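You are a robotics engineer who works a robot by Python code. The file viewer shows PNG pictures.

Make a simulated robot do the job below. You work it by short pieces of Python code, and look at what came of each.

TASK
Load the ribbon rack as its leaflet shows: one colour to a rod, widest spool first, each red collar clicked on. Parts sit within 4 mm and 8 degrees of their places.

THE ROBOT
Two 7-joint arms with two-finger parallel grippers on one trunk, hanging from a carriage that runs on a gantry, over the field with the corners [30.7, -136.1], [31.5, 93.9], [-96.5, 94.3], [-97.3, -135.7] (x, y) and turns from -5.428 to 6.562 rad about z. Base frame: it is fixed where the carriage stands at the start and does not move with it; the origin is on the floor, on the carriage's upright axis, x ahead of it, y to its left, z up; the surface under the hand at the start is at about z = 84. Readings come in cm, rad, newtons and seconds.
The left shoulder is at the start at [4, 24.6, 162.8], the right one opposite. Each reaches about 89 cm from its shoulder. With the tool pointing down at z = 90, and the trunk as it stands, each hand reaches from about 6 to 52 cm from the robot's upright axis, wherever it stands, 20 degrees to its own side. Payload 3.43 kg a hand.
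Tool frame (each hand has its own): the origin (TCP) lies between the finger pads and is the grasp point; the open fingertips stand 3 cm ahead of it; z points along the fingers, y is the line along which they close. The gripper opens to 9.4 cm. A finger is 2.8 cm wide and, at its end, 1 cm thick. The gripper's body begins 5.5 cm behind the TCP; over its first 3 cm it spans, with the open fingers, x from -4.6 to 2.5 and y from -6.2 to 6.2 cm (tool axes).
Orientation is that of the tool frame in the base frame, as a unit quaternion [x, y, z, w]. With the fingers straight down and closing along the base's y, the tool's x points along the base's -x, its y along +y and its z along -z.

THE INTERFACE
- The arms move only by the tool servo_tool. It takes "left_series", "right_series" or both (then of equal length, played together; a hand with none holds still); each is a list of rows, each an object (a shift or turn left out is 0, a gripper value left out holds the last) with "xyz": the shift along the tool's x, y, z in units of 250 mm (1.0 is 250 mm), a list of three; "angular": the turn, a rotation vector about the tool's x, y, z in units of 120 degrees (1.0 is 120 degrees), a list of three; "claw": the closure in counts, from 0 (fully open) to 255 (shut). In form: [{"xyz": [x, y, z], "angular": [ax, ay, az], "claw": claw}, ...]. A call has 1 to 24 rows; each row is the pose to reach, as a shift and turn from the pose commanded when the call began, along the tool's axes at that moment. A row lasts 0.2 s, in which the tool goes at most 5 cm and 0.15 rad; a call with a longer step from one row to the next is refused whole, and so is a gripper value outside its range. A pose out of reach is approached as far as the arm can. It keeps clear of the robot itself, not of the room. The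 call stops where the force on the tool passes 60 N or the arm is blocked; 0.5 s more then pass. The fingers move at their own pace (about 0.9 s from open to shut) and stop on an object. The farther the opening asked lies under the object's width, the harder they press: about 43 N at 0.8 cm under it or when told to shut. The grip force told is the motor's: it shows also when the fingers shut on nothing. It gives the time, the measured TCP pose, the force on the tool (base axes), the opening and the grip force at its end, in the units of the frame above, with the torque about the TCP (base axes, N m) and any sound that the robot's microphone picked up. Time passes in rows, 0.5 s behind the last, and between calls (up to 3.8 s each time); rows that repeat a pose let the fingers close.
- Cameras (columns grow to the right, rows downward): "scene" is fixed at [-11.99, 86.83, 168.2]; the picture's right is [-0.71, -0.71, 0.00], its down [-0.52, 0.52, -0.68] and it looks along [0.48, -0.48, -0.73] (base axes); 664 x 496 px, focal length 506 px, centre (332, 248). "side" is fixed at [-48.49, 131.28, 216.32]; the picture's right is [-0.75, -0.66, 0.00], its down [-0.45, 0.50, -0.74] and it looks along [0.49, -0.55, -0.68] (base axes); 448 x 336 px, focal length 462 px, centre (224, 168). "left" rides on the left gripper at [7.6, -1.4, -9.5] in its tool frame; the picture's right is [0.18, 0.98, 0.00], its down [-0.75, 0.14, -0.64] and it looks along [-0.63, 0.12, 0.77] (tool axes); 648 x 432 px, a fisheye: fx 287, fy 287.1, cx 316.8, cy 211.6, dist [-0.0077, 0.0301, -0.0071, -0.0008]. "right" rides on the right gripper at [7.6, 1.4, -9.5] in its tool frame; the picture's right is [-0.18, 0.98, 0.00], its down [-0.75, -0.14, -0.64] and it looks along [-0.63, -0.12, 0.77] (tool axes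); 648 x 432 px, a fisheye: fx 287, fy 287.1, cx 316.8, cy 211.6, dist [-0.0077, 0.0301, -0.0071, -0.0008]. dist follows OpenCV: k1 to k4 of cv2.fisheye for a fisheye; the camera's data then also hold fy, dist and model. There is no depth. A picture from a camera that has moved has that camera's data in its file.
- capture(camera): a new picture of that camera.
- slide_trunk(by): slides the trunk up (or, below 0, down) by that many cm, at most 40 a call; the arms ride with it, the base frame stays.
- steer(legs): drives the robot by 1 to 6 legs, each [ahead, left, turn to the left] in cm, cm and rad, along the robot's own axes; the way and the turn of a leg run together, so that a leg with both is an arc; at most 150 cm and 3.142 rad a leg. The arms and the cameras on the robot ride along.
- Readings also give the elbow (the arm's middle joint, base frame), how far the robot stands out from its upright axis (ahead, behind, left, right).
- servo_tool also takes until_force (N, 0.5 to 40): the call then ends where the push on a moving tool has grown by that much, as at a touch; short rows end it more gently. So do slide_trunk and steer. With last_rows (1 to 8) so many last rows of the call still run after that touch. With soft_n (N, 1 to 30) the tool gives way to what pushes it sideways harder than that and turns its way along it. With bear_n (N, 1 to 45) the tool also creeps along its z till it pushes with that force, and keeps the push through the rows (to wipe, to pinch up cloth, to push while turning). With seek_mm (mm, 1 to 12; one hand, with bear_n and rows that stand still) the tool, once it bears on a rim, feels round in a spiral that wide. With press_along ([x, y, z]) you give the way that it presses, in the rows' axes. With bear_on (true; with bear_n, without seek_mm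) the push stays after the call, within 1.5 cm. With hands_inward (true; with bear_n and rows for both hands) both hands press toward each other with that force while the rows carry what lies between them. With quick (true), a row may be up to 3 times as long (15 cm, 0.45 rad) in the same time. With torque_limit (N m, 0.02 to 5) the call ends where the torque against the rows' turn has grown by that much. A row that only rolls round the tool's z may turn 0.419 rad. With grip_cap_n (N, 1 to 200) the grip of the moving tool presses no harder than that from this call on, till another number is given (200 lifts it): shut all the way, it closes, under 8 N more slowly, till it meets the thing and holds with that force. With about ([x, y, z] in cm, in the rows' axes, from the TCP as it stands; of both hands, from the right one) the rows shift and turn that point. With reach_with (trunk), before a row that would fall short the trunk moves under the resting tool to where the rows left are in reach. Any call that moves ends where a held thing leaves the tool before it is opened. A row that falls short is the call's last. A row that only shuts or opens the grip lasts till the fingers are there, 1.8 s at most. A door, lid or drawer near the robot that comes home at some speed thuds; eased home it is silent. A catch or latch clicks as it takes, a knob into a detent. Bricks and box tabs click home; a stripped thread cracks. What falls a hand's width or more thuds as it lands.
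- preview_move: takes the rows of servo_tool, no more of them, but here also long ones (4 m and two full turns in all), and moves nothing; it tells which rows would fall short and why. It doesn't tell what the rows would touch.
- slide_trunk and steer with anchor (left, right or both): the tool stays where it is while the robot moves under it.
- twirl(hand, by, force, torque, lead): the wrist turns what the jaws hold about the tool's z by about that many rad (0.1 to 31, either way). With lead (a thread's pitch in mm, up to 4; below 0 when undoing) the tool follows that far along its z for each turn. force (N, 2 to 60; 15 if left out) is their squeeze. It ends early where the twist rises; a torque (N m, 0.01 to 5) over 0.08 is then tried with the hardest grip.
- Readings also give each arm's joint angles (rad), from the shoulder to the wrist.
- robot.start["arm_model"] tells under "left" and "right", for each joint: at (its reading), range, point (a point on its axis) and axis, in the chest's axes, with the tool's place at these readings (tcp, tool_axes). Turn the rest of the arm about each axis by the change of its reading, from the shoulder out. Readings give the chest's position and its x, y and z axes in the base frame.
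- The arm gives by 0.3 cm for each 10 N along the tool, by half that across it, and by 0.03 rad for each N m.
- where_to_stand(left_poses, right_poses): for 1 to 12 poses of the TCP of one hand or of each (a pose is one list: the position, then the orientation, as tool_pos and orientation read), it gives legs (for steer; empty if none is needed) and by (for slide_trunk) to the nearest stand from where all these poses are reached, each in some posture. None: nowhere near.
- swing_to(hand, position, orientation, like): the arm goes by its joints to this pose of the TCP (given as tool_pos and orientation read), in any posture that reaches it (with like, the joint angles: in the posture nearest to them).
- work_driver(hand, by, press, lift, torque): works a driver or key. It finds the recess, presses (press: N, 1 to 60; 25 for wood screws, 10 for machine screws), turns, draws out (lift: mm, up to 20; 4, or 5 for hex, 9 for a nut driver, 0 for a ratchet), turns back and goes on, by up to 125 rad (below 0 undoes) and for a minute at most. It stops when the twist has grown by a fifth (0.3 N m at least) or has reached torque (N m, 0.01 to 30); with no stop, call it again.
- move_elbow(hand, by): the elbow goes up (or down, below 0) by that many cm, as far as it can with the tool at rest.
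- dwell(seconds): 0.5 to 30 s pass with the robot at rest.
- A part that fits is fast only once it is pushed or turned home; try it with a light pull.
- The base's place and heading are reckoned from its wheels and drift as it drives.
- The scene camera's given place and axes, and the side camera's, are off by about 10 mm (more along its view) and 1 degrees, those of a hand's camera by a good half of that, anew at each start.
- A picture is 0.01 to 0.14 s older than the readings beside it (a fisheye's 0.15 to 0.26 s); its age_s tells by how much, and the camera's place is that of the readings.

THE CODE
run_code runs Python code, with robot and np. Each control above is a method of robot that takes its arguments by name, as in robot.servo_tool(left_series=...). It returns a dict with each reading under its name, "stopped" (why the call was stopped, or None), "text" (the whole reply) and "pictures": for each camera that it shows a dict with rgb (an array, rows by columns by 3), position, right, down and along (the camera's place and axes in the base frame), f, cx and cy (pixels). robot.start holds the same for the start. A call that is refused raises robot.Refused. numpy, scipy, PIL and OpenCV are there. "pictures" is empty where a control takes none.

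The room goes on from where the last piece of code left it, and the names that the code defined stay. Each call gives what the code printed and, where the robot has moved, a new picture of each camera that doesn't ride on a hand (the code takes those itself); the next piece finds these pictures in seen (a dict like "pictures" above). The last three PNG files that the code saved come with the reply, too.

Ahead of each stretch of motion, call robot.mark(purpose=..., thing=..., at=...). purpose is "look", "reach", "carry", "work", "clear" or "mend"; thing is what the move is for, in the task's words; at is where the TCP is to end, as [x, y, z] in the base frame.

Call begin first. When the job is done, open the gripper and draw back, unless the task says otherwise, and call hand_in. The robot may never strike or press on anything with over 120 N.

Request:
begin()

```text
The code runs in /workdir/runs/start0.
time_s: 0.0
left_tool_pos: [23.13, 31.7, 117.04]
left_orientation: [-0.001, 1.0, 0.0, -0.001]
left_contact_force: [1.2, 0.6, 0.6]
left_moment: [-0.02, 0.0, 0.01]
left_width: 9.4
left_grasp_force: 0.0
left_joint angles: [-0.574, -0.051, 0.175, 2.321, 0.291, -1.754, -0.463]
left_elbow: [-11.76, 23.27, 132.92]
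right_tool_pos: [46.35, 0.57, 118.82]
right_orientation: [0.0, 1.0, -0.001, 0.0]
right_contact_force: [-0.7, -0.4, 0.5]
right_moment: [0.04, -0.01, 0.01]
right_width: 9.42
right_grasp_force: 0.1
right_joint angles: [0.304, -0.127, -0.613, 1.503, 0.286, -1.834, 0.342]
right_elbow: [16.42, -18.5, 131.66]
trunk travel left (down, up): [-78.1, 0.0]
robot x, y, heading: [-0.06, 0.22, -0.003]
stands out: [51.3, 18.8, 37.9, 31.0]
chest position: [0.01, -0.05, 162.76]
chest axes: [[1.0, 0.0, 0.0], [0.0, 1.0, 0.0], [0.0, 0.0, 1.0]]
at 0 s; pictures: scene, side
```

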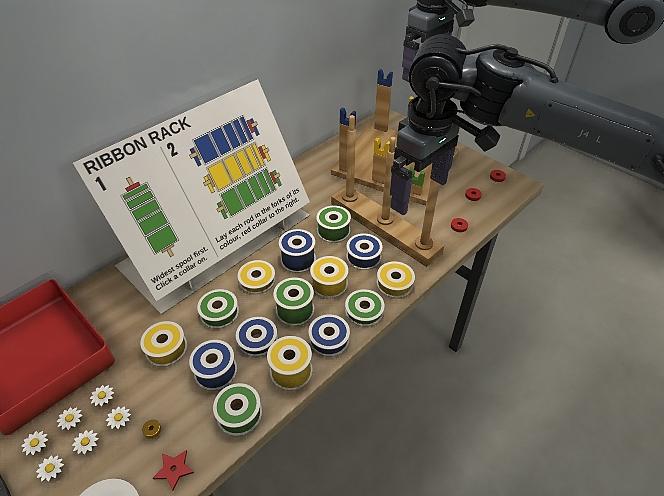

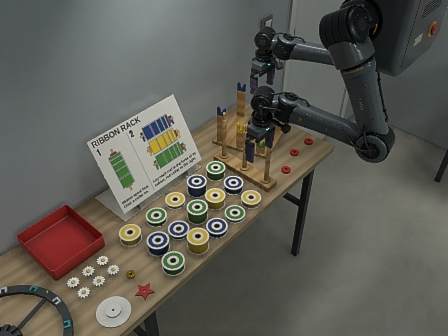

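```python
from PIL import Image
import cv2, json
print(robot.start.keys())
for k,v in robot.start['pictures'].items():
    print(k,{a:(b if a!='rgb' else b.shape) for a,b in v.items()})
def save(p,name,scale=2,box=None):
    im=Image.fromarray(p['rgb'] if isinstance(p,dict) else p)
    if box: im=im.crop(box)
    im=im.resize((int(im.width*scale),int(im.height*scale)),Image.LANCZOS); im.save(name)
L0=robot.capture(camera='left'); R0=robot.capture(camera='right')
print(L0.keys(), L0['text'])
L0=L0['pictures']['left']; R0=R0['pictures']['right']
for v in (L0,R0): print({a:(b if a!='rgb' else b.shape) for a,b in v.items()})
S0=robot.start['pictures']['scene']; D0=robot.start['pictures']['side']
save(L0,'L0.png',2); save(R0,'R0.png',2); save(S0,'S0.png',4,(60,50,400,330))
print(robot.start['arm_model'])
```

```text
dict_keys(['stopped', 'text', 'time_s', 'left_tool_pos', 'left_orientation', 'left_contact_force', 'left_moment', 'left_width', 'left_grasp_force', 'left_joint angles', 'left_elbow', 'right_tool_pos', 'right_orientation', 'right_contact_force', 'right_moment', 'right_width', 'right_grasp_force', 'right_joint angles', 'right_elbow', 'trunk travel left (down, up)', 'robot x, y, heading', 'stands out', 'chest position', 'chest axes', 'pictures', 'arm_model'])
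scene {'position': array([-11.99,  86.83, 168.2 ]), 'right': array([-0.7056, -0.7086,  0.    ]), 'down': array([-0.519 ,  0.5169, -0.6808]), 'along': array([ 0.4824, -0.4804, -0.7325]), 'f': 506.5, 'cx': 332.0, 'cy': 248.0, 'age_s': 0.08, 'rgb': (496, 664, 3)}
right {'position': array([ 38.51,   2.  , 128.31]), 'right': array([ 1.852e-01,  9.827e-01, -6.000e-04]), 'down': array([ 0.7536, -0.1416,  0.6419]), 'along': array([ 0.6306, -0.1194, -0.7668]), 'f': 287.0, 'cx': 316.8, 'cy': 211.6, 'fy': 287.1, 'dist': array([-0.0077,  0.0301, -0.0071, -0.0008]), 'model': 'fisheye', 'age_s': 0.202, 'rgb': (432, 648, 3)}
left {'position': array([ 15.5 ,  30.18, 126.61]), 'right': array([-1.847e-01,  9.828e-01,  1.000e-04]), 'down': array([0.7532, 0.1416, 0.6423]), 'along': array([ 0.6312,  0.1187, -0.7664]), 'f': 287.0, 'cx': 316.8, 'cy': 211.6, 'fy': 287.1, 'dist': array([-0.0077,  0.0301, -0.0071, -0.0008]), 'model': 'fisheye', 'age_s': 0.167, 'rgb': (432, 648, 3)}
side {'position': array([-48.49, 131.28, 216.32]), 'right': array([-0.7476, -0.6641,  0.    ]), 'down': array([-0.4485,  0.5049, -0.7375]), 'along': array([ 0.4898, -0.5514, -0.6753]), 'f': 461.6, 'cx': 224.0, 'cy': 168.0, 'age_s': 0.089, 'rgb': (336, 448, 3)}
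dict_keys(['stopped', 'text', 'taken', 'pictures']) taken
{'position': array([ 15.5 ,  30.18, 126.61]), 'right': array([-1.847e-01,  9.828e-01,  1.000e-04]), 'down': array([0.7532, 0.1416, 0.6423]), 'along': array([ 0.6312,  0.1187, -0.7664]), 'f': 287.0, 'cx': 316.8, 'cy': 211.6, 'fy': 287.1, 'dist': array([-0.0077,  0.0301, -0.0071, -0.0008]), 'model': 'fisheye', 'age_s': 0.167, 'rgb': (432, 648, 3)}
{'position': array([ 38.51,   2.  , 128.31]), 'right': array([ 1.852e-01,  9.827e-01, -6.000e-04]), 'down': array([ 0.7536, -0.1416,  0.6419]), 'along': array([ 0.6306, -0.1194, -0.7668]), 'f': 287.0, 'cx': 316.8, 'cy': 211.6, 'fy': 287.1, 'dist': array([-0.0077,  0.0301, -0.0071, -0.0008]), 'model': 'fisheye', 'age_s': 0.202, 'rgb': (432, 648, 3)}
{'left': {'at': [-0.57439, -0.05079, 0.17506, 2.32111, 0.29217, -1.75458, -0.46199], 'range': [[-1.15192, 2.96706], [-0.40143, 2.56563], [-2.56563, 2.56563], [0.03491, 2.51327], [-1.46608, 1.46608], [-2.00713, 2.00713], [-3.00197, 3.00197]], 'point': [[4.0, 17.32, 0.0], [4.0, 24.62, 0.0], [-1.52, 24.1, -8.52], [-11.81, 23.44, -30.1], [16.19, 28.27, -28.22], [23.06, 31.7, -26.79], [23.06, 31.7, -32.29]], 'axis': [[0.0, -1.0, 0.0], [0.8395, 0.0, -0.5433], [0.5426, 0.0508, 0.8384], [0.1734, -0.9835, -0.0526], [-0.1636, -0.0814, 0.9832], [0.4457, -0.8952, 0.0], [0.0, 0.0, 1.0]], 'slides': [False, False, False, False, False, False, False], 'tcp': [23.06, 31.7, -45.79], 'tool_axes': [[-1.0, 0.0, 0.0], [0.0, 1.0, 0.0], [0.0, 0.0, -1.0]]}, 'right': {'at': [0.30439, -0.12689, -0.61191, 1.50273, 0.28606, -1.83399, 0.34278], 'range': [[-1.15192, 2.96706], [-0.40143, 2.56563], [-2.56563, 2.56563], [0.03491, 2.51327], [-1.46608, 1.46608], [-2.00713, 2.00713], [-3.00197, 3.00197]], 'point': [[4.0, -17.32, 0.0], [4.0, -24.62, 0.0], [7.02, -23.33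, -9.62], [16.45, -18.55, -31.08], [39.22, -1.94, -27.03], [46.33, 0.6, -25.0], [46.33, 0.6, -30.5]], 'axis': [[0.0, -1.0, 0.0], [-0.954, 0.0, -0.2997], [0.2973, 0.1265, -0.9464], [0.5791, -0.812, 0.0734], [0.245, 0.0875, -0.9656], [0.3362, -0.9418, 0.0], [0.0, 0.0, -1.0]], 'slides': [False, False, False, False, False, False, False], 'tcp': [46.33, 0.6, -44.0], 'tool_axes': [[-1.0, 0.0, 0.0], [0.0, 1.0, 0.0], [0.0, 0.0, -1.0]]}}
at 0 s; pictures: L0.png, R0.png, S0.png
```

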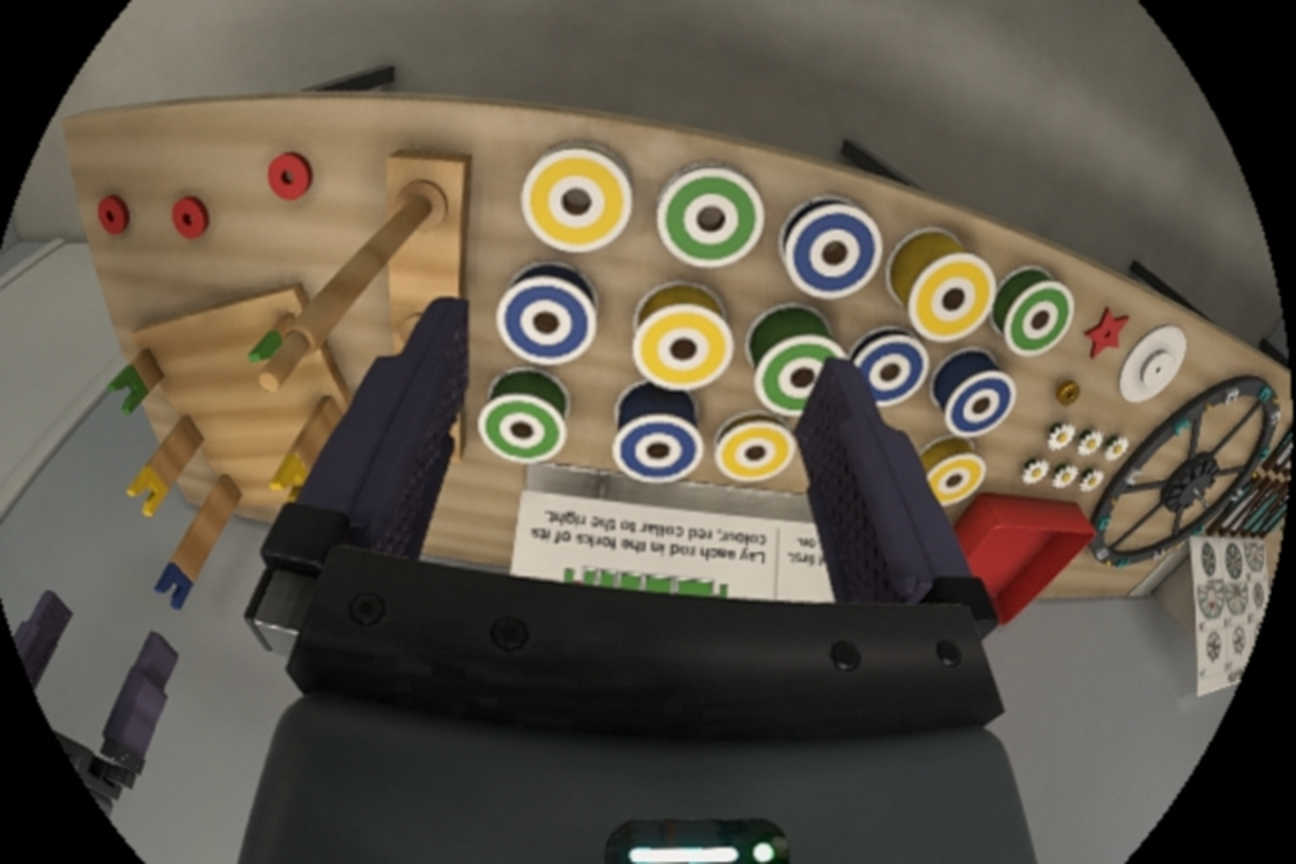

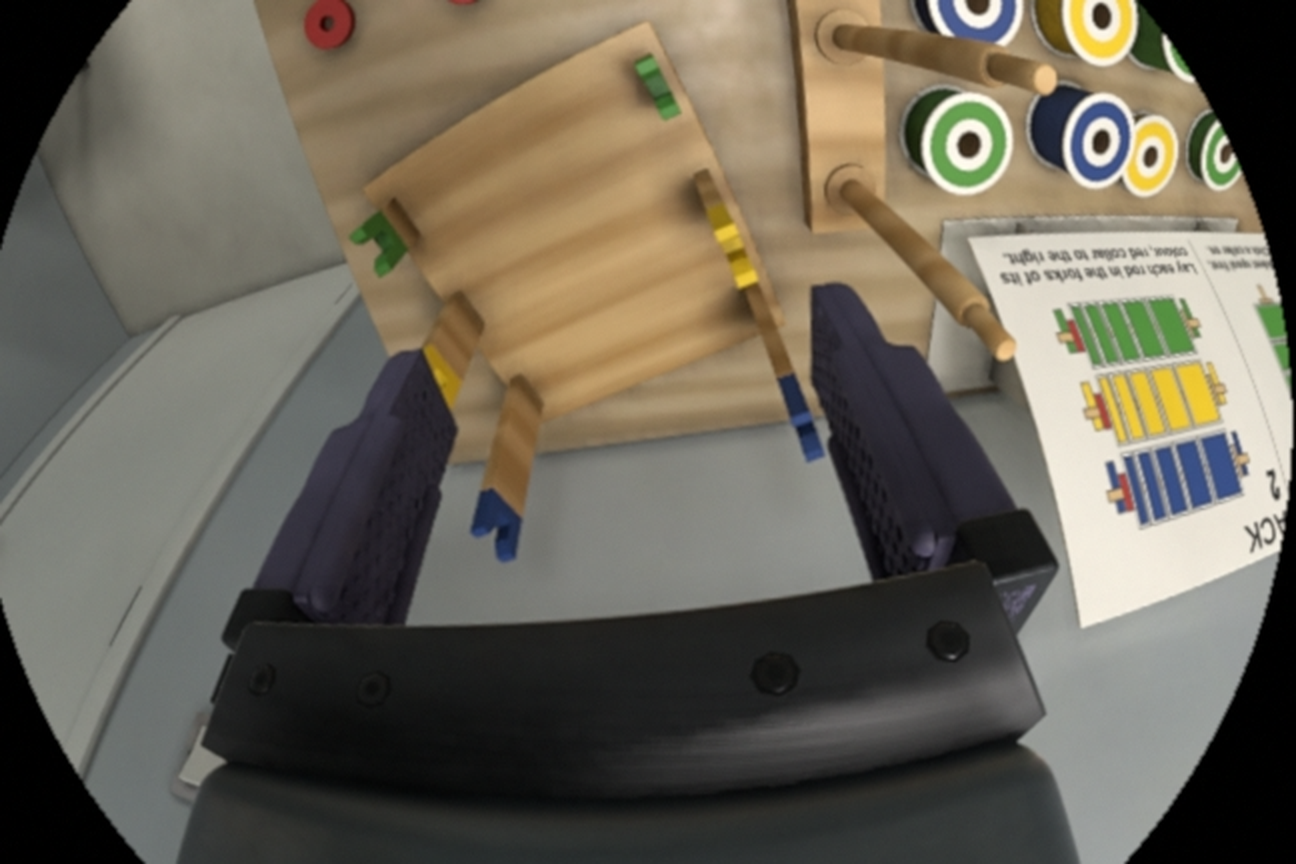

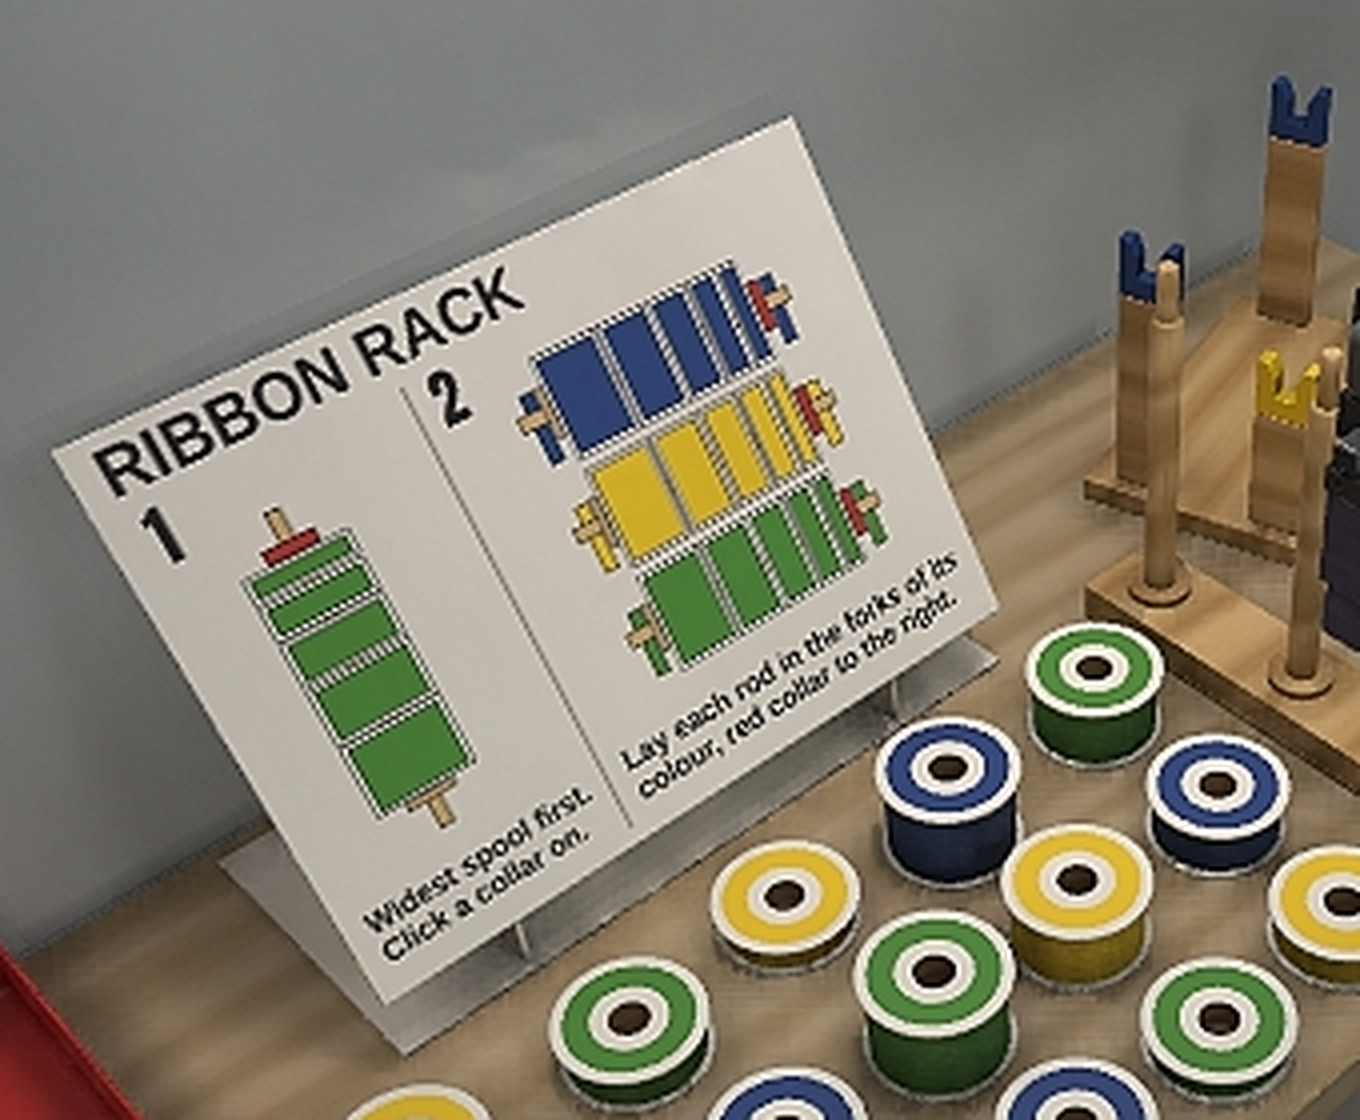

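```python
save(S0,'a.png',4,(120,190,440,450)); save(S0,'b.png',5,(310,50,550,290)); save(D0,'c.png',5,(100,70,350,290))
```

```text
at 0 s; pictures: a.png, b.png, c.png
```

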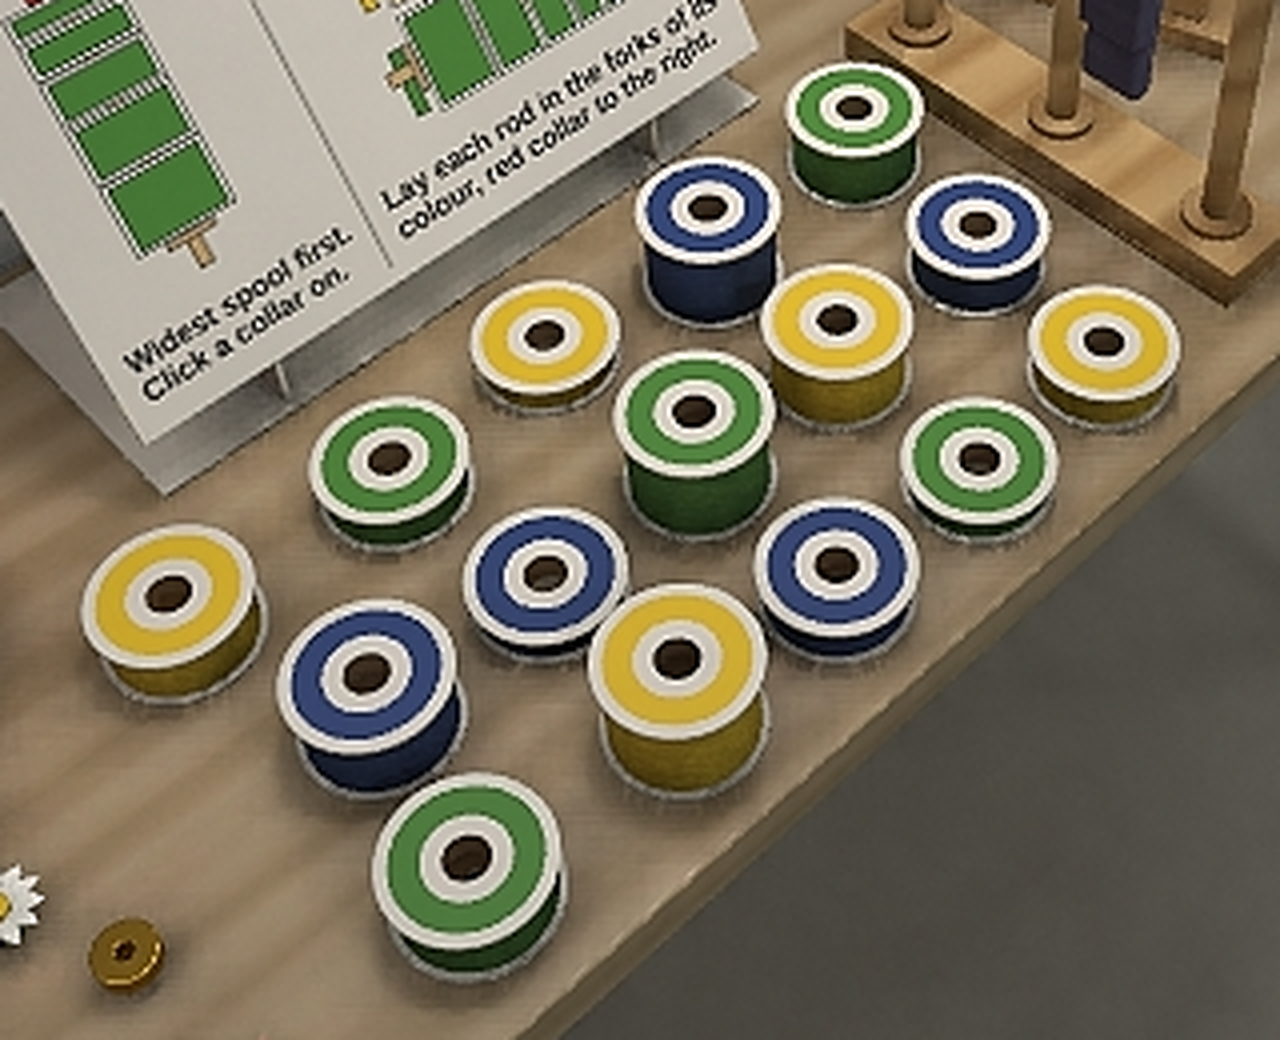

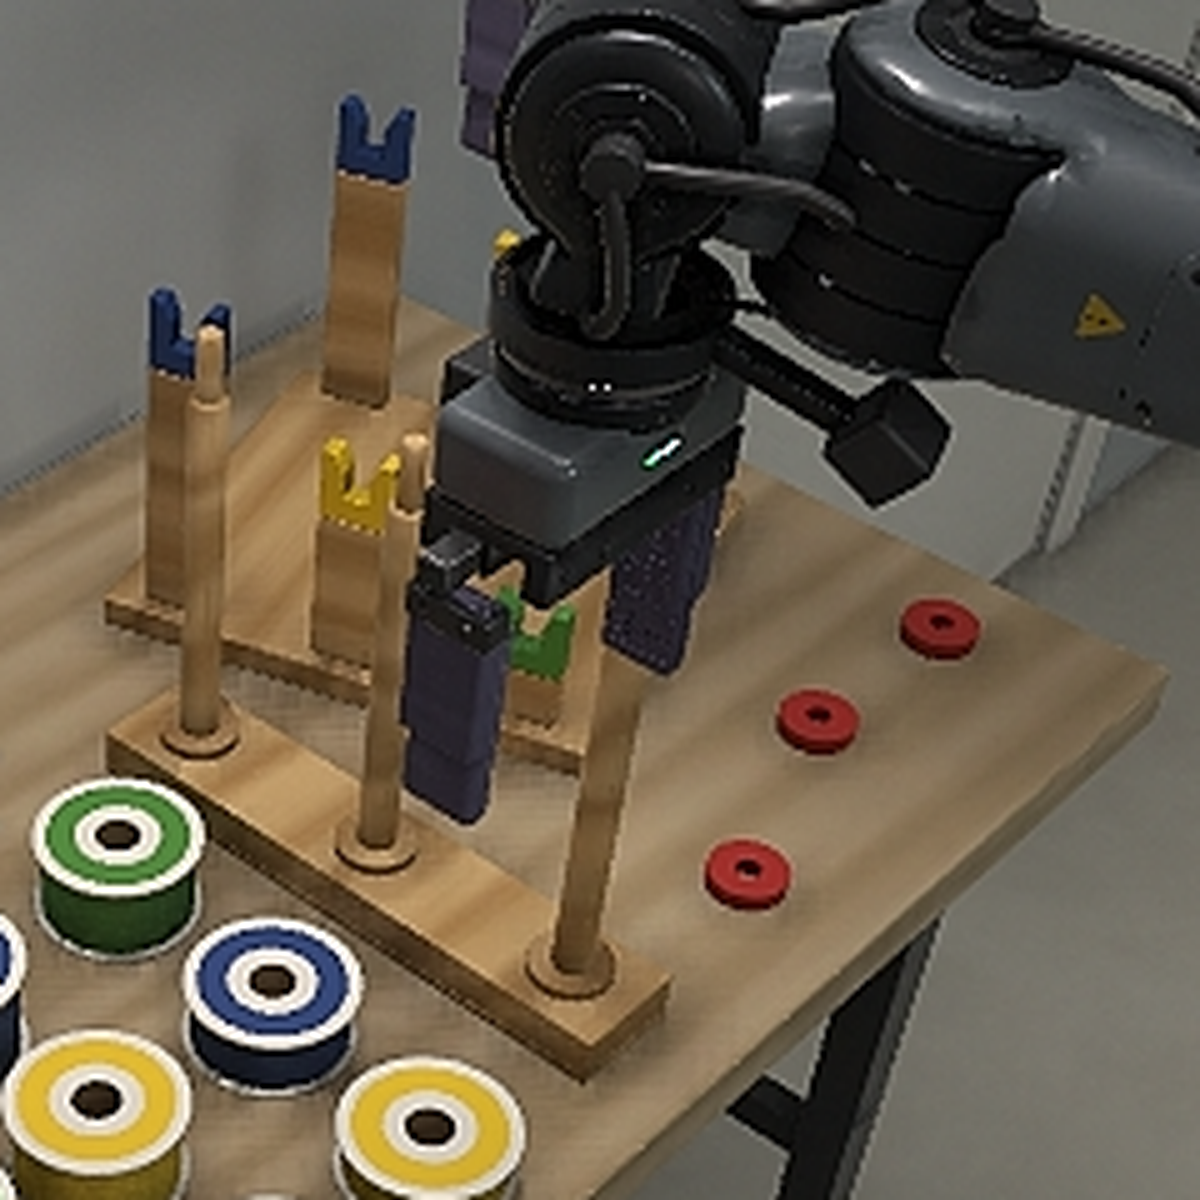

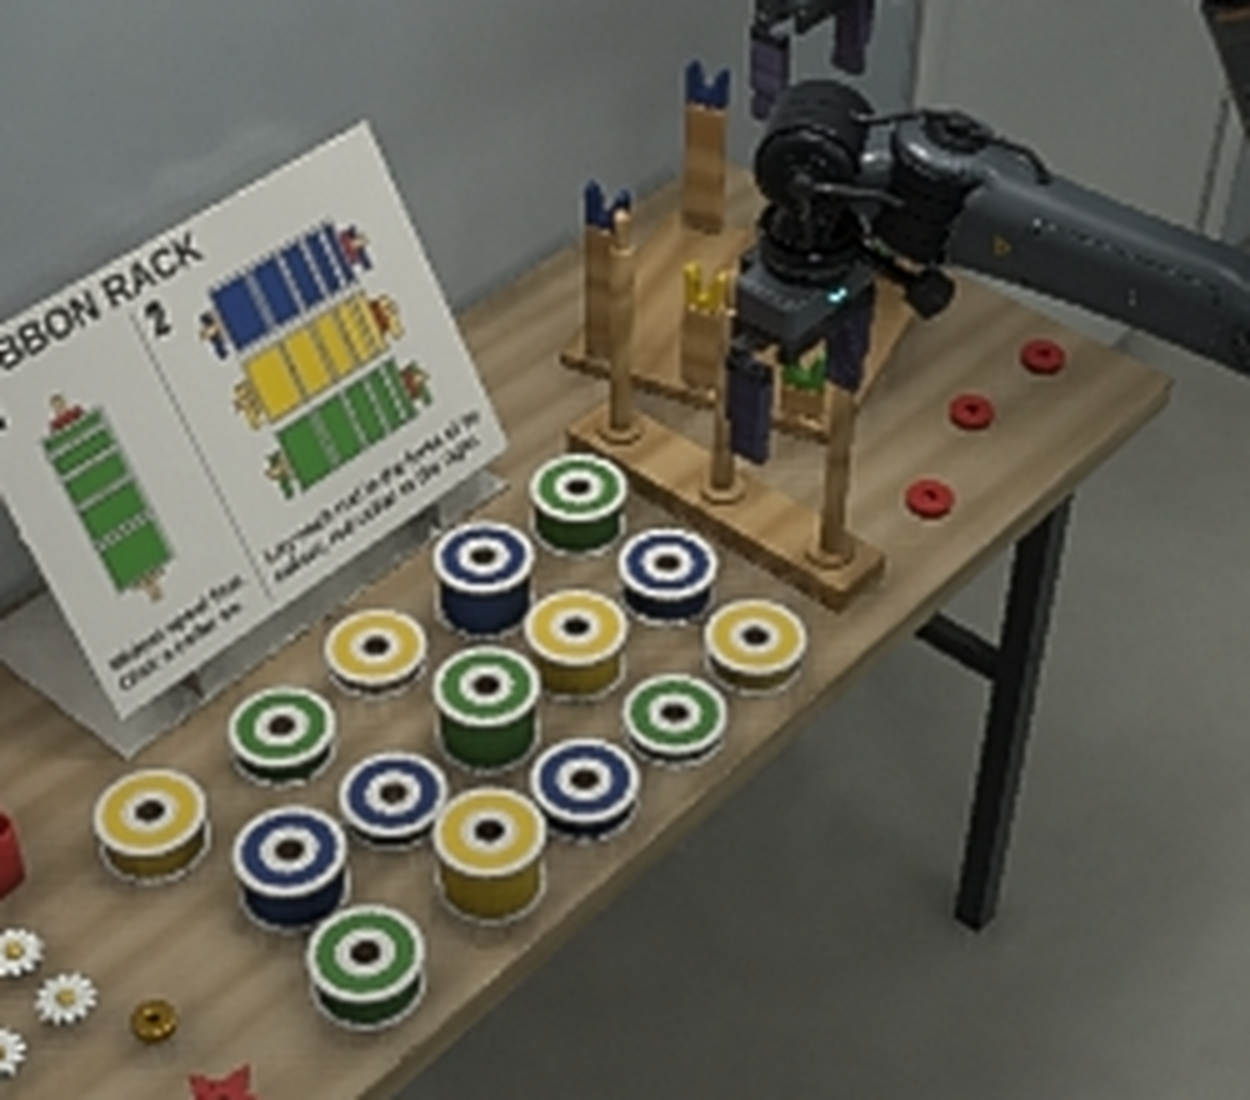

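```python
from scipy.spatial.transform import Rotation as Rot
from scipy.optimize import least_squares
def camR(c): 
    R=np.array([c['right'],c['down'],c['along']],float).T
    u,s,vt=np.linalg.svd(R); return u@vt
def proj(c,P):
    P=np.atleast_2d(np.array(P,float)); q=(P-np.array(c['position']))@camR(c)
    if c.get('model')=='fisheye':
        r=np.hypot(q[:,0],q[:,1]); th=np.arctan2(r,q[:,2]); k=c['dist']
        td=th*(1+k[0]*th**2+k[1]*th**4+k[2]*th**6+k[3]*th**8)
        s=td/np.maximum(r,1e-9)
        return np.c_[c['cx']+c['f']*q[:,0]*s,c['cy']+c['fy']*q[:,1]*s]
    return np.c_[c['cx']+c['f']*q[:,0]/q[:,2],c['cy']+c['f']*q[:,1]/q[:,2]]
def ray(c,uv):
    uv=np.atleast_2d(np.array(uv,float))
    if c.get('model')=='fisheye':
        x=(uv[:,0]-c['cx'])/c['f']; y=(uv[:,1]-c['cy'])/c['fy']; td=np.hypot(x,y); k=c['dist']; th=td.copy()
        for i in range(20):
            f=th*(1+k[0]*th**2+k[1]*th**4+k[2]*th**6+k[3]*th**8)-td
            d=1+3*k[0]*th**2+5*k[1]*th**4+7*k[2]*th**6+9*k[3]*th**8; th-=f/d
        s=np.sin(th)/np.maximum(td,1e-9); q=np.c_[x*s,y*s,np.cos(th)]
    else:
        q=np.c_[(uv[:,0]-c['cx'])/c['f'],(uv[:,1]-c['cy'])/c['f'],np.ones(len(uv))]; q/=np.linalg.norm(q,axis=1)[:,None]
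    return q@camR(c).T
def onz(c,uv,z):
    d=ray(c,uv); p=np.array(c['position']); return p+d*((z-p[2])/d[:,2])[:,None]
def tri(obs):
    A=np.zeros((3,3)); b=np.zeros(3)
    for c,uv in obs:
        d=ray(c,uv)[0]; M=np.eye(3)-np.outer(d,d); A+=M; b+=M@np.array(c['position'])
    P=np.linalg.solve(A,b); return P,[np.round(proj(c,P)[0]-uv,1) for c,uv in obs]
np.set_printoptions(precision=2,suppress=True,linewidth=160)
def cp(u,v,s,box): return np.array([box[0]+u/s-0.5,box[1]+v/s-0.5])
# spool top centres: scene (a.png), side (c.png), left (L0.png)
sp={ 'a1':('y',(1104,341),(756,636),(577,201)), 'a2':('g',(980,458),(676,712),(710,218)), 'a3':('b',(837,565),(585,778),(834,251)), 'a4':('y',(677,658),(490,830),(954,298)), 'a5':('g',(466,858),(366,952),(1040,319)),
 'b1':('b',(978,225),(668,562),(547,322)), 'b2':('y',(837,319),(577,626),(683,348)), 'b3':('g',(694,411),(487,684),(803,377)), 'b4':('b',(546,573),(394,792),(890,371)), 'b5':('b',(367,674),(290,849),(985,403)),
 'c1':('g',(854,107),(579,486),(522,429)), 'c2':('b',(708,207),(484,555),(658,450)), 'c3':('y',(546,335),(376,645),(755,452)), 'c4':('g',(390,458),(283,725),None), 'c5':('y',(170,593),(150,810),(954,479))}
for k,(col,s,d,l) in sp.items():
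    o=[(S0,cp(*s,4,(120,190))),(D0,cp(*d,5,(100,70)))]
    if l: o.append((L0,cp(*l,2,(0,0))))
    print(k,col,*tri(o))
for k,s,d,l in [('col1',(748,869),(930,496),(288,176)),('col2',(819,715),(971,409),(189,218)),('col3',(941,622),(1044,354),(110,215))]:
    print(k,*tri([(S0,cp(*s,5,(310,50))),(D0,cp(*d,5,(100,70))),(L0,cp(*l,2,(0,0)))]))
print('rod3 tip',*tri([(S0,cp(210,332,5,(310,50))),(R0,cp(1005,350,2,(0,0)))]))
print('rod2 tip',*tri([(S0,cp(415,440,5,(310,50))),(R0,cp(1044,79,2,(0,0)))]))
print('rod3 base',*tri([(S0,cp(200,728,5,(310,50))),(R0,cp(850,190,2,(0,0)))]))
print('rod2 base',*tri([(S0,cp(377,840,5,(310,50))),(R0,cp(846,37,2,(0,0)))]))
print('rod1 base',*tri([(S0,cp(571,962,5,(310,50))),(L0,cp(421,204,2,(0,0)))]))
```

```text
a1 y [28.74 28.14 83.98] [array([-4.1,  0.4]), array([ 0.3, -1.4]), array([-0.7, -5.5])]
a2 g [28.29 38.44 83.76] [array([-4.1,  0.1]), array([ 0.3, -1.3]), array([-0.4, -5.3])]
a3 b [28.32 48.72 84.86] [array([-4.2, -0.1]), array([ 0.5, -1.2]), array([-0.2, -4.6])]
a4 y [28.18 58.9  88.31] [array([-4.2, -0. ]), array([ 0.4, -1.4]), array([-0.1, -4.7])]
a5 g [28.28 71.1  86.21] [array([-4.5, -0.1]), array([ 0.6, -1.3]), array([-0.1, -3.8])]
b1 b [38.74 27.34 85.32] [array([-3.7, -0.7]), array([ 0.2, -1.6]), array([ 0.5, -6.4])]
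b2 y [38.51 38.59 86.62] [array([-3.6, -0.5]), array([ 0.2, -1.6]), array([ 0.5, -6. ])]
b3 g [38.33 48.78 88.19] [array([-3.8, -0.8]), array([ 0.3, -1.5]), array([ 0.5, -5.6])]
b4 b [38.25 58.88 84.53] [array([-4.1, -0.6]), array([ 0.5, -1.3]), array([ 0.2, -4.5])]
b5 b [37.91 69.08 87.51] [array([-4.2, -0.3]), array([ 0.8, -1.2]), array([ 0. , -3.4])]
c1 g [49.28 26.44 86.86] [array([-2.9, -1. ]), array([ 0.4, -1.8]), array([ 1.6, -5.8])]
c2 b [48.36 38.71 88.19] [array([-3.3, -1.1]), array([ 0.4, -1.7]), array([ 1.2, -5.8])]
c3 y [50.28 49.13 84.45] [array([-3.7, -1.2]), array([ 0.6, -1.5]), array([ 0.8, -4.9])]
c4 g [51.82 58.3  80.44] [array([-0.5, -0.7]), array([0.3, 0.3])]
c5 y [49.01 72.79 86.25] [array([-4.2, -0.9]), array([ 0.9, -1.2]), array([ 0.2, -3.4])]
col1 [30.73  0.59 78.96] [array([-4. ,  0.9]), array([ 1. , -1.2]), array([-0.6, -3. ])]
col2 [ 35.87 -13.49  77.5 ] [array([-4.1,  0.5]), array([ 1.3, -1.7]), array([ 0.8, -3.4])]
col3 [ 34.26 -22.48  79.99] [array([-2.9, -0.2]), array([ 1.2, -2.5]), array([ 3.3, -4.6])]
rod3 tip [ 53.05  16.72 108.02] [array([-1.9, -2.6]), array([-2. , -7.1])]
rod2 tip [ 40.95  17.09 108.14] [array([-1.2, -0.7]), array([-1.6, -3.4])]
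rod3 base [53.04 16.43 84.89] [array([-1.4, -1. ]), array([-1.2, -2.4])]
rod2 base [40.96 16.74 85.35] [array([-0.9, -0.4]), array([-0.9, -1.3])]
rod1 base [30.24 16.22 85.03] [array([-2.7, -1.8]), array([-0.5, -4.6])]
at 0 s; pictures: none, as the robot has not moved
```

```python
from scipy.ndimage import map_coordinates, gaussian_filter
def adj(c,d):
    # d: 3 shift (base, cm), 3 rotvec (base, rad)
    o=dict(c); R=Rot.from_rotvec(d[3:6]).as_matrix()@camR(c)
    o['position']=np.array(c['position'])+d[:3]; o['right'],o['down'],o['along']=R.T; return o
cams0={'S':S0,'D':D0,'L':L0,'R':R0}
obs=[]
for k,(col,s,d,l) in sp.items():
    obs+= [(k,'S',cp(*s,4,(120,190))),(k,'D',cp(*d,5,(100,70)))]
    if l: obs.append((k,'L',cp(*l,2,(0,0))))
for k,s,d,l in [('col1',(748,869),(930,496),(288,176)),('col2',(819,715),(971,409),(189,218)),('col3',(941,622),(1044,354),(110,215))]:
    obs+=[(k,'S',cp(*s,5,(310,50))),(k,'D',cp(*d,5,(100,70))),(k,'L',cp(*l,2,(0,0)))]
Rr=lambda u,v: cp(u,v,2,(0,0))
obs+=[('c1','R',Rr(969,144)),('c2','R',Rr(1101,142)),('c3','R',Rr(1152,156)),('b2','R',Rr(1102,16)),('b1','R',Rr(979,3)),('c4','R',Rr(1226,153)),('col2','R',Rr(328,23))]
obs+=[('t3','S',cp(210,332,5,(310,50))),('t3','R',Rr(1005,350)),('t3','D',cp(622,214,5,(100,70))),('t2','S',cp(415,440,5,(310,50))),('t2','R',Rr(1044,79))]
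names=sorted(set(o[0] for o in obs))
P0=np.array([tri([(cams0[c],uv) for k,c,uv in obs if k==n])[0] for n in names])
ck=['S','D','L','R']; sig={'S':(1,0.017),'D':(1,0.017),'L':(0.4,0.009),'R':(0.4,0.009)}
def res(x):
    cs={c:adj(cams0[c],x[6*i:6*i+6]) for i,c in enumerate(ck)}; P=x[24:].reshape(-1,3); r=[]
    for k,c,uv in obs: r+=list((proj(cs[c],P[names.index(k)])[0]-uv)/0.3)
    for i,c in enumerate(ck): r+=list(x[6*i:6*i+3]/sig[c][0])+list(x[6*i+3:6*i+6]/sig[c][1])
    return np.array(r)
s=least_squares(res,np.r_[np.zeros(24),P0.ravel()],loss='soft_l1')
x=s.x; print(np.round(x[:24].reshape(4,6)*[1,1,1,57.3,57.3,57.3],2)); PT=dict(zip(names,x[24:].reshape(-1,3)))
r=res(x)[:2*len(obs)].reshape(-1,2)*0.3; print('rms',r.std()); 
for (k,c,uv),e in zip(obs,r):
    if np.abs(e).max()>0.6: print('out',k,c,e)
for n in names: print(n,sp[n][0] if n in sp else '',PT[n])
cams={c:adj(cams0[c],x[6*i:6*i+6]) for i,c in enumerate(ck)}
def samp(img,uv):
    return np.stack([map_coordinates(img[...,i].astype(float),[uv[:,1],uv[:,0]],order=1,mode='nearest') for i in range(3)],1)
for n,c in (('a1','L'),('a2','L'),('b2','L'),('c1','R'),('a5','S')):
    rr=np.arange(0,4.6,0.1); a=np.linspace(0,2*np.pi,72,endpoint=False)
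    pr=[samp(cams[c]['rgb'],proj(cams[c],PT[n]+np.c_[q*np.cos(a),q*np.sin(a),0*a])).mean(0)[2 if sp[n][0]!='b' else 0] for q in rr]
    print(n,c,np.round(pr).astype(int))
```

```text
[[-0.9   0.03  1.4  -1.16 -1.47 -0.57]
 [ 1.86 -0.41 -3.11 -1.87 -0.83 -0.83]
 [-2.09  0.55  5.35 -0.28  0.03 -0.18]
 [ 0.82 -0.36 -1.12  6.26  0.1   4.81]]
rms 1.0143564070564777
out b1 S [-1.55 -0.21]
out b1 D [-1.18  0.14]
out b2 D [-0.66 -0.08]
out b3 L [ 0.05 -0.77]
out c1 S [-0.67 -0.29]
out c1 D [-1.02 -0.15]
out c2 L [ 0.17 -1.01]
out c3 L [4.21 0.14]
out col2 S [1.65 0.42]
out col2 D [2.53 0.16]
out col2 L [-6.64  0.75]
out c1 R [-0.09 -0.61]
out b1 R [-0.09 -4.46]
out t3 S [1.07 5.08]
out t3 D [0.14 2.09]
a1 y [26.51 28.8  92.21]
a2 g [26.22 38.51 91.66]
a3 b [26.3  48.3  92.49]
a4 y [26.2  58.07 95.63]
a5 g [26.29 69.62 93.67]
b1 b [36.52 27.81 92.95]
b2 y [36.12 38.55 94.19]
b3 g [35.88 48.3  95.61]
b4 b [35.77 57.88 92.21]
b5 b [35.41 67.63 94.95]
c1 g [46.64 26.71 94.42]
c2 b [45.43 38.53 95.73]
c3 y [46.48 48.91 93.13]
c4 g [44.64 59.73 94.42]
c5 y [45.93 71.02 93.86]
col1  [27.31  4.37 89.93]
col2  [ 34.36 -15.13  83.65]
col3  [ 31.7  -19.94  88.76]
t2  [ 40.35  15.65 112.5 ]
t3  [ 50.57  16.51 112.35]
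a1 L [ 65  65  64  62  59  55  51  48  53  71 105 146 178 196 201 201 198 191 178 157 129 103  82  70  63  60  59  59  60  62  68  80 101 127 155 177 190 193 182
 158 131 110  97  92  90  91]
a2 L [ 61  61  61  61  60  58  53  49  53  71 104 143 175 193 199 200 198 193 180 158 130 104  84  74  70  69  69  69  69  69  73  84 105 133 160 180 191 190 177
 154 130 109  96  90  89  90]
b2 L [ 25  25  25  24  24  25  29  41  58  84 115 146 171 189 198 200 194 183 168 148 127 106  88  75  66  61  58  58  61  68  79  95 116 138 158 174 181 178 163
 141 117  98  84  74  69  67]
c1 R [ 24  24  24  25  25  26  31  46  74 111 154 190 216 230 233 231 221 203 179 152 125 103  90  83  80  80  80  83  91 107 128 155 182 204 214 210 196 172 145
 121 105  95  90  88  88  89]
a5 S [ 15  15  16  18  20  22  24  22  14  22  86 171 196 187 182 181 183 188 180 127  72  59  62  62  62  62  62  62  63  62  58  63 115 172 188 188 192 188 135
  74  58  64  69  71  71  72]
at 0 s; pictures: none, as the robot has not moved
```

```python
obs=[(('col3' if (k=='col2' and c=='R') else k),c,uv) for k,c,uv in obs]
P0=np.array([tri([(cams0[c],uv) for k,c,uv in obs if k==n])[0] for n in names])
s=least_squares(res,np.r_[np.zeros(24),P0.ravel()])
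x=s.x; print(np.round(x[:24].reshape(4,6)*[1,1,1,57.3,57.3,57.3],2)); PT=dict(zip(names,x[24:].reshape(-1,3)))
r=res(x)[:2*len(obs)].reshape(-1,2)*0.3; print('rms',r.std()); 
for (k,c,uv),e in zip(obs,r):
    if np.abs(e).max()>0.6: print('out',k,c,e)
for n in names: print(n,sp[n][0] if n in sp else '',PT[n])
cams={c:adj(cams0[c],x[6*i:6*i+6]) for i,c in enumerate(ck)}
```

```text
[[ 0.02  0.22  0.18 -0.36 -0.88 -0.34]
 [ 0.62  0.36 -0.36 -0.81 -0.23 -0.22]
 [-0.51 -0.34  0.51  0.04 -0.07 -0.58]
 [ 0.41  0.25 -0.48  0.22 -0.14  0.67]]
rms 0.12149424190568682
a1 y [28.39 28.01 86.69]
a2 g [28.21 37.94 85.97]
a3 b [28.39 48.01 86.72]
a4 y [28.4  58.08 89.91]
a5 g [28.58 70.17 87.75]
b1 b [38.56 26.94 87.46]
b2 y [38.42 37.94 88.53]
b3 g [38.42 48.01 89.85]
b4 b [38.39 57.99 86.2 ]
b5 b [38.11 68.12 89.03]
c1 g [49.27 25.67 88.49]
c2 b [48.44 37.89 89.75]
c3 y [50.29 48.25 86.19]
c4 g [49.   59.32 86.82]
c5 y [49.21 71.75 87.76]
col1  [28.82  3.6  84.91]
col2  [32.53 -7.55 85.61]
col3  [ 32.54 -19.37  84.87]
t2  [ 41.28  16.38 109.34]
t3  [ 52.88  16.32 109.37]
at 0 s; pictures: none, as the robot has not moved
```

```python
def ring_edges(c,C,r,ch,sign,n=48,w=0.45,axis=None,mingrad=25):
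    # subpixel edge points (px) near a circle; sign: +1 if brighter outward
    a=np.linspace(0,2*np.pi,n,endpoint=False); t=np.linspace(-w,w,37); out=[]
    if axis is None: e1,e2=np.array([1,0,0.]),np.array([0,1,0.])
    else:
        e1=np.cross(axis,[0.3,0.9,0.2]); e1/=np.linalg.norm(e1); e2=np.cross(axis,e1)
    img=c['rgb'].astype(float); g=img@np.array(ch,float)
    for q in a:
        P=C+np.outer(r+t,np.cos(q)*e1+np.sin(q)*e2); uv=proj(c,P)
        if uv.min()<1 or uv[:,0].max()>img.shape[1]-2 or uv[:,1].max()>img.shape[0]-2: continue
        v=map_coordinates(g,[uv[:,1],uv[:,0]],order=1)*sign
        lo=v[:18].min(); hi=v[18:].max()
        if hi-lo<mingrad: continue
        i0=np.argmin(v[:18]); i1=18+np.argmax(v[18:]); m=(lo+hi)/2
        idx=[i for i in range(i0,i1) if v[i]<=m<v[i+1]]
        if len(idx)!=1: continue
        i=idx[0]; f=(m-v[i])/(v[i+1]-v[i]); out.append(uv[i]+f*(uv[i+1]-uv[i]))
    return np.array(out).reshape(-1,2)
CH={'y':(0,0,1),'g':(0.5,0,0.5),'b':(0.5,0.5,0)}
def spool_edges(c,C,col):
    return [ring_edges(c,C,1.03,(.33,.33,.33),1,32,mingrad=70),ring_edges(c,C,2.0,CH[col],-1,mingrad=60),ring_edges(c,C,3.27,CH[col],1,mingrad=50)]
def fit_center(c,C,E,radii=None):
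    def f(p):
        r=[]
        for e,q in zip(E,p[2:]):
            if len(e): r+=list(np.linalg.norm(onz(c,e,C[2])[:,:2]-p[:2],axis=1)-q)
        r+=list((p[2:]-np.array([1.03,2,3.27]))*0.01)
        return np.array(r)
    s=least_squares(f,np.r_[C[:2],1.03,2,3.27],loss='cauchy',f_scale=0.04); return s.x,np.median(np.abs(s.fun))
for k in sp:
    for cn in 'SDLR':
        if any(o[0]==k and o[1]==cn for o in obs):
            E=spool_edges(cams[cn],PT[k],sp[k][0]); p,e=fit_center(cams[cn],PT[k],E)
            print(k,cn,[len(e_) for e_ in E],np.round(p[:2]-PT[k][:2],2),np.round(p[2:],3),round(e,3))
save(R0,'a.png',5,(160,0,440,290)); save(L0,'b.png',5,(30,50,270,310)); save(R0,'c.png',6,(380,0,560,200))
```

```text
a1 S [32, 48, 48] [-0.03  0.  ] [1.06 2.01 3.37] 0.015
a1 D [32, 48, 48] [-0.03  0.06] [0.99 1.98 3.27] 0.021
a1 L [32, 48, 48] [ 0.1  -0.03] [1.06 2.03 3.36] 0.006
a2 S [32, 48, 48] [-0.02  0.06] [1.06 2.01 3.38] 0.023
a2 D [32, 48, 48] [0.01 0.08] [0.98 2.01 3.32] 0.033
a2 L [32, 48, 48] [0.1  0.11] [1.07 2.04 3.38] 0.011
a3 S [32, 48, 48] [0.03 0.01] [1.07 2.02 3.37] 0.017
a3 D [32, 48, 48] [0.03 0.05] [1.02 2.04 3.32] 0.028
a3 L [32, 48, 48] [0.16 0.13] [1.05 2.04 3.37] 0.009
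a4 S [32, 48, 48] [-0.02  0.01] [1.07 2.   3.37] 0.014
a4 D [32, 48, 48] [-0.03  0.06] [0.99 1.99 3.3 ] 0.017
a4 L [32, 48, 48] [0.13 0.04] [1.03 2.03 3.34] 0.009
a5 S [32, 48, 48] [-0.02 -0.02] [1.07 2.   3.37] 0.015
a5 D [32, 48, 48] [-0.04  0.05] [1.01 2.02 3.33] 0.024
a5 L [32, 48, 48] [0.11 0.13] [1.03 2.03 3.34] 0.014
b1 S [32, 48, 48] [-0.09 -0.06] [1.04 2.02 3.38] 0.025
b1 D [32, 48, 48] [-0.06 -0.01] [0.99 2.06 3.27] 0.031
b1 L [32, 48, 48] [ 0.07 -0.06] [1.03 2.04 3.35] 0.01
b1 R [15, 24, 17] [-0.09 -0.05] [1.05 2.05 3.36] 0.007
b2 S [32, 48, 48] [-0.02  0.03] [1.06 2.01 3.37] 0.012
b2 D [32, 48, 48] [-0.03  0.07] [0.97 1.99 3.28] 0.026
b2 L [32, 48, 48] [0.13 0.05] [1.04 2.03 3.34] 0.01
b2 R [24, 31, 29] [0.01 0.01] [1.02 2.04 3.32] 0.008
b3 S [32, 48, 48] [-0.06  0.03] [1.07 2.01 3.37] 0.022
b3 D [32, 48, 48] [-0.06  0.06] [1.   2.03 3.29] 0.03
b3 L [31, 39, 33] [0.14 0.  ] [1.02 2.02 3.34] 0.013
b4 S [32, 48, 48] [-0.01  0.04] [1.07 2.01 3.38] 0.018
b4 D [32, 48, 48] [-0.02  0.09] [1.   2.04 3.28] 0.025
b4 L [32, 48, 36] [0.15 0.08] [1.03 2.05 3.32] 0.013
b5 S [32, 48, 48] [ 0.1  -0.03] [1.06 2.   3.35] 0.018
b5 D [32, 48, 48] [0.05 0.1 ] [1.   2.03 3.28] 0.03
b5 L [32, 48, 48] [ 0.25 -0.19] [1.   2.02 3.29] 0.009
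c1 S [32, 48, 48] [0.02 0.02] [1.05 2.02 3.38] 0.023
c1 D [32, 48, 48] [-0.    0.04] [0.98 2.02 3.28] 0.034
c1 L [32, 48, 48] [0.16 0.01] [1.02 2.03 3.33] 0.013
c1 R [32, 48, 48] [0.06 0.02] [1.04 2.04 3.37] 0.009
c2 S [32, 48, 48] [-0.04  0.05] [1.05 2.02 3.37] 0.025
c2 D [32, 48, 48] [-0.07  0.09] [1.01 2.03 3.27] 0.032
c2 L [32, 48, 48] [0.13 0.06] [1.02 2.04 3.32] 0.016
c2 R [32, 48, 48] [0.01 0.04] [1.02 2.06 3.34] 0.011
c3 S [32, 48, 48] [-0.    0.07] [1.05 2.   3.36] 0.014
c3 D [32, 48, 46] [-0.03  0.09] [1.   1.98 3.27] 0.023
c3 L [32, 48, 48] [0.13 0.04] [1.   2.03 3.28] 0.01
c3 R [32, 48, 45] [ 0.09 -0.07] [1.   2.03 3.29] 0.014
c4 S [32, 48, 48] [0.03 0.05] [1.07 2.01 3.38] 0.019
c4 D [32, 48, 48] [0.01 0.05] [1.   2.04 3.3 ] 0.026
c4 R [24, 36, 28] [0.08 0.02] [0.99 2.04 3.3 ] 0.017
c5 S [32, 48, 48] [0.02 0.06] [1.06 2.   3.36] 0.013
c5 D [32, 48, 48] [-0.    0.08] [1.   1.98 3.29] 0.02
c5 L [32, 41, 34] [0.15 0.13] [0.99 2.02 3.26] 0.021
at 0 s; pictures: a.png, b.png, c.png
```

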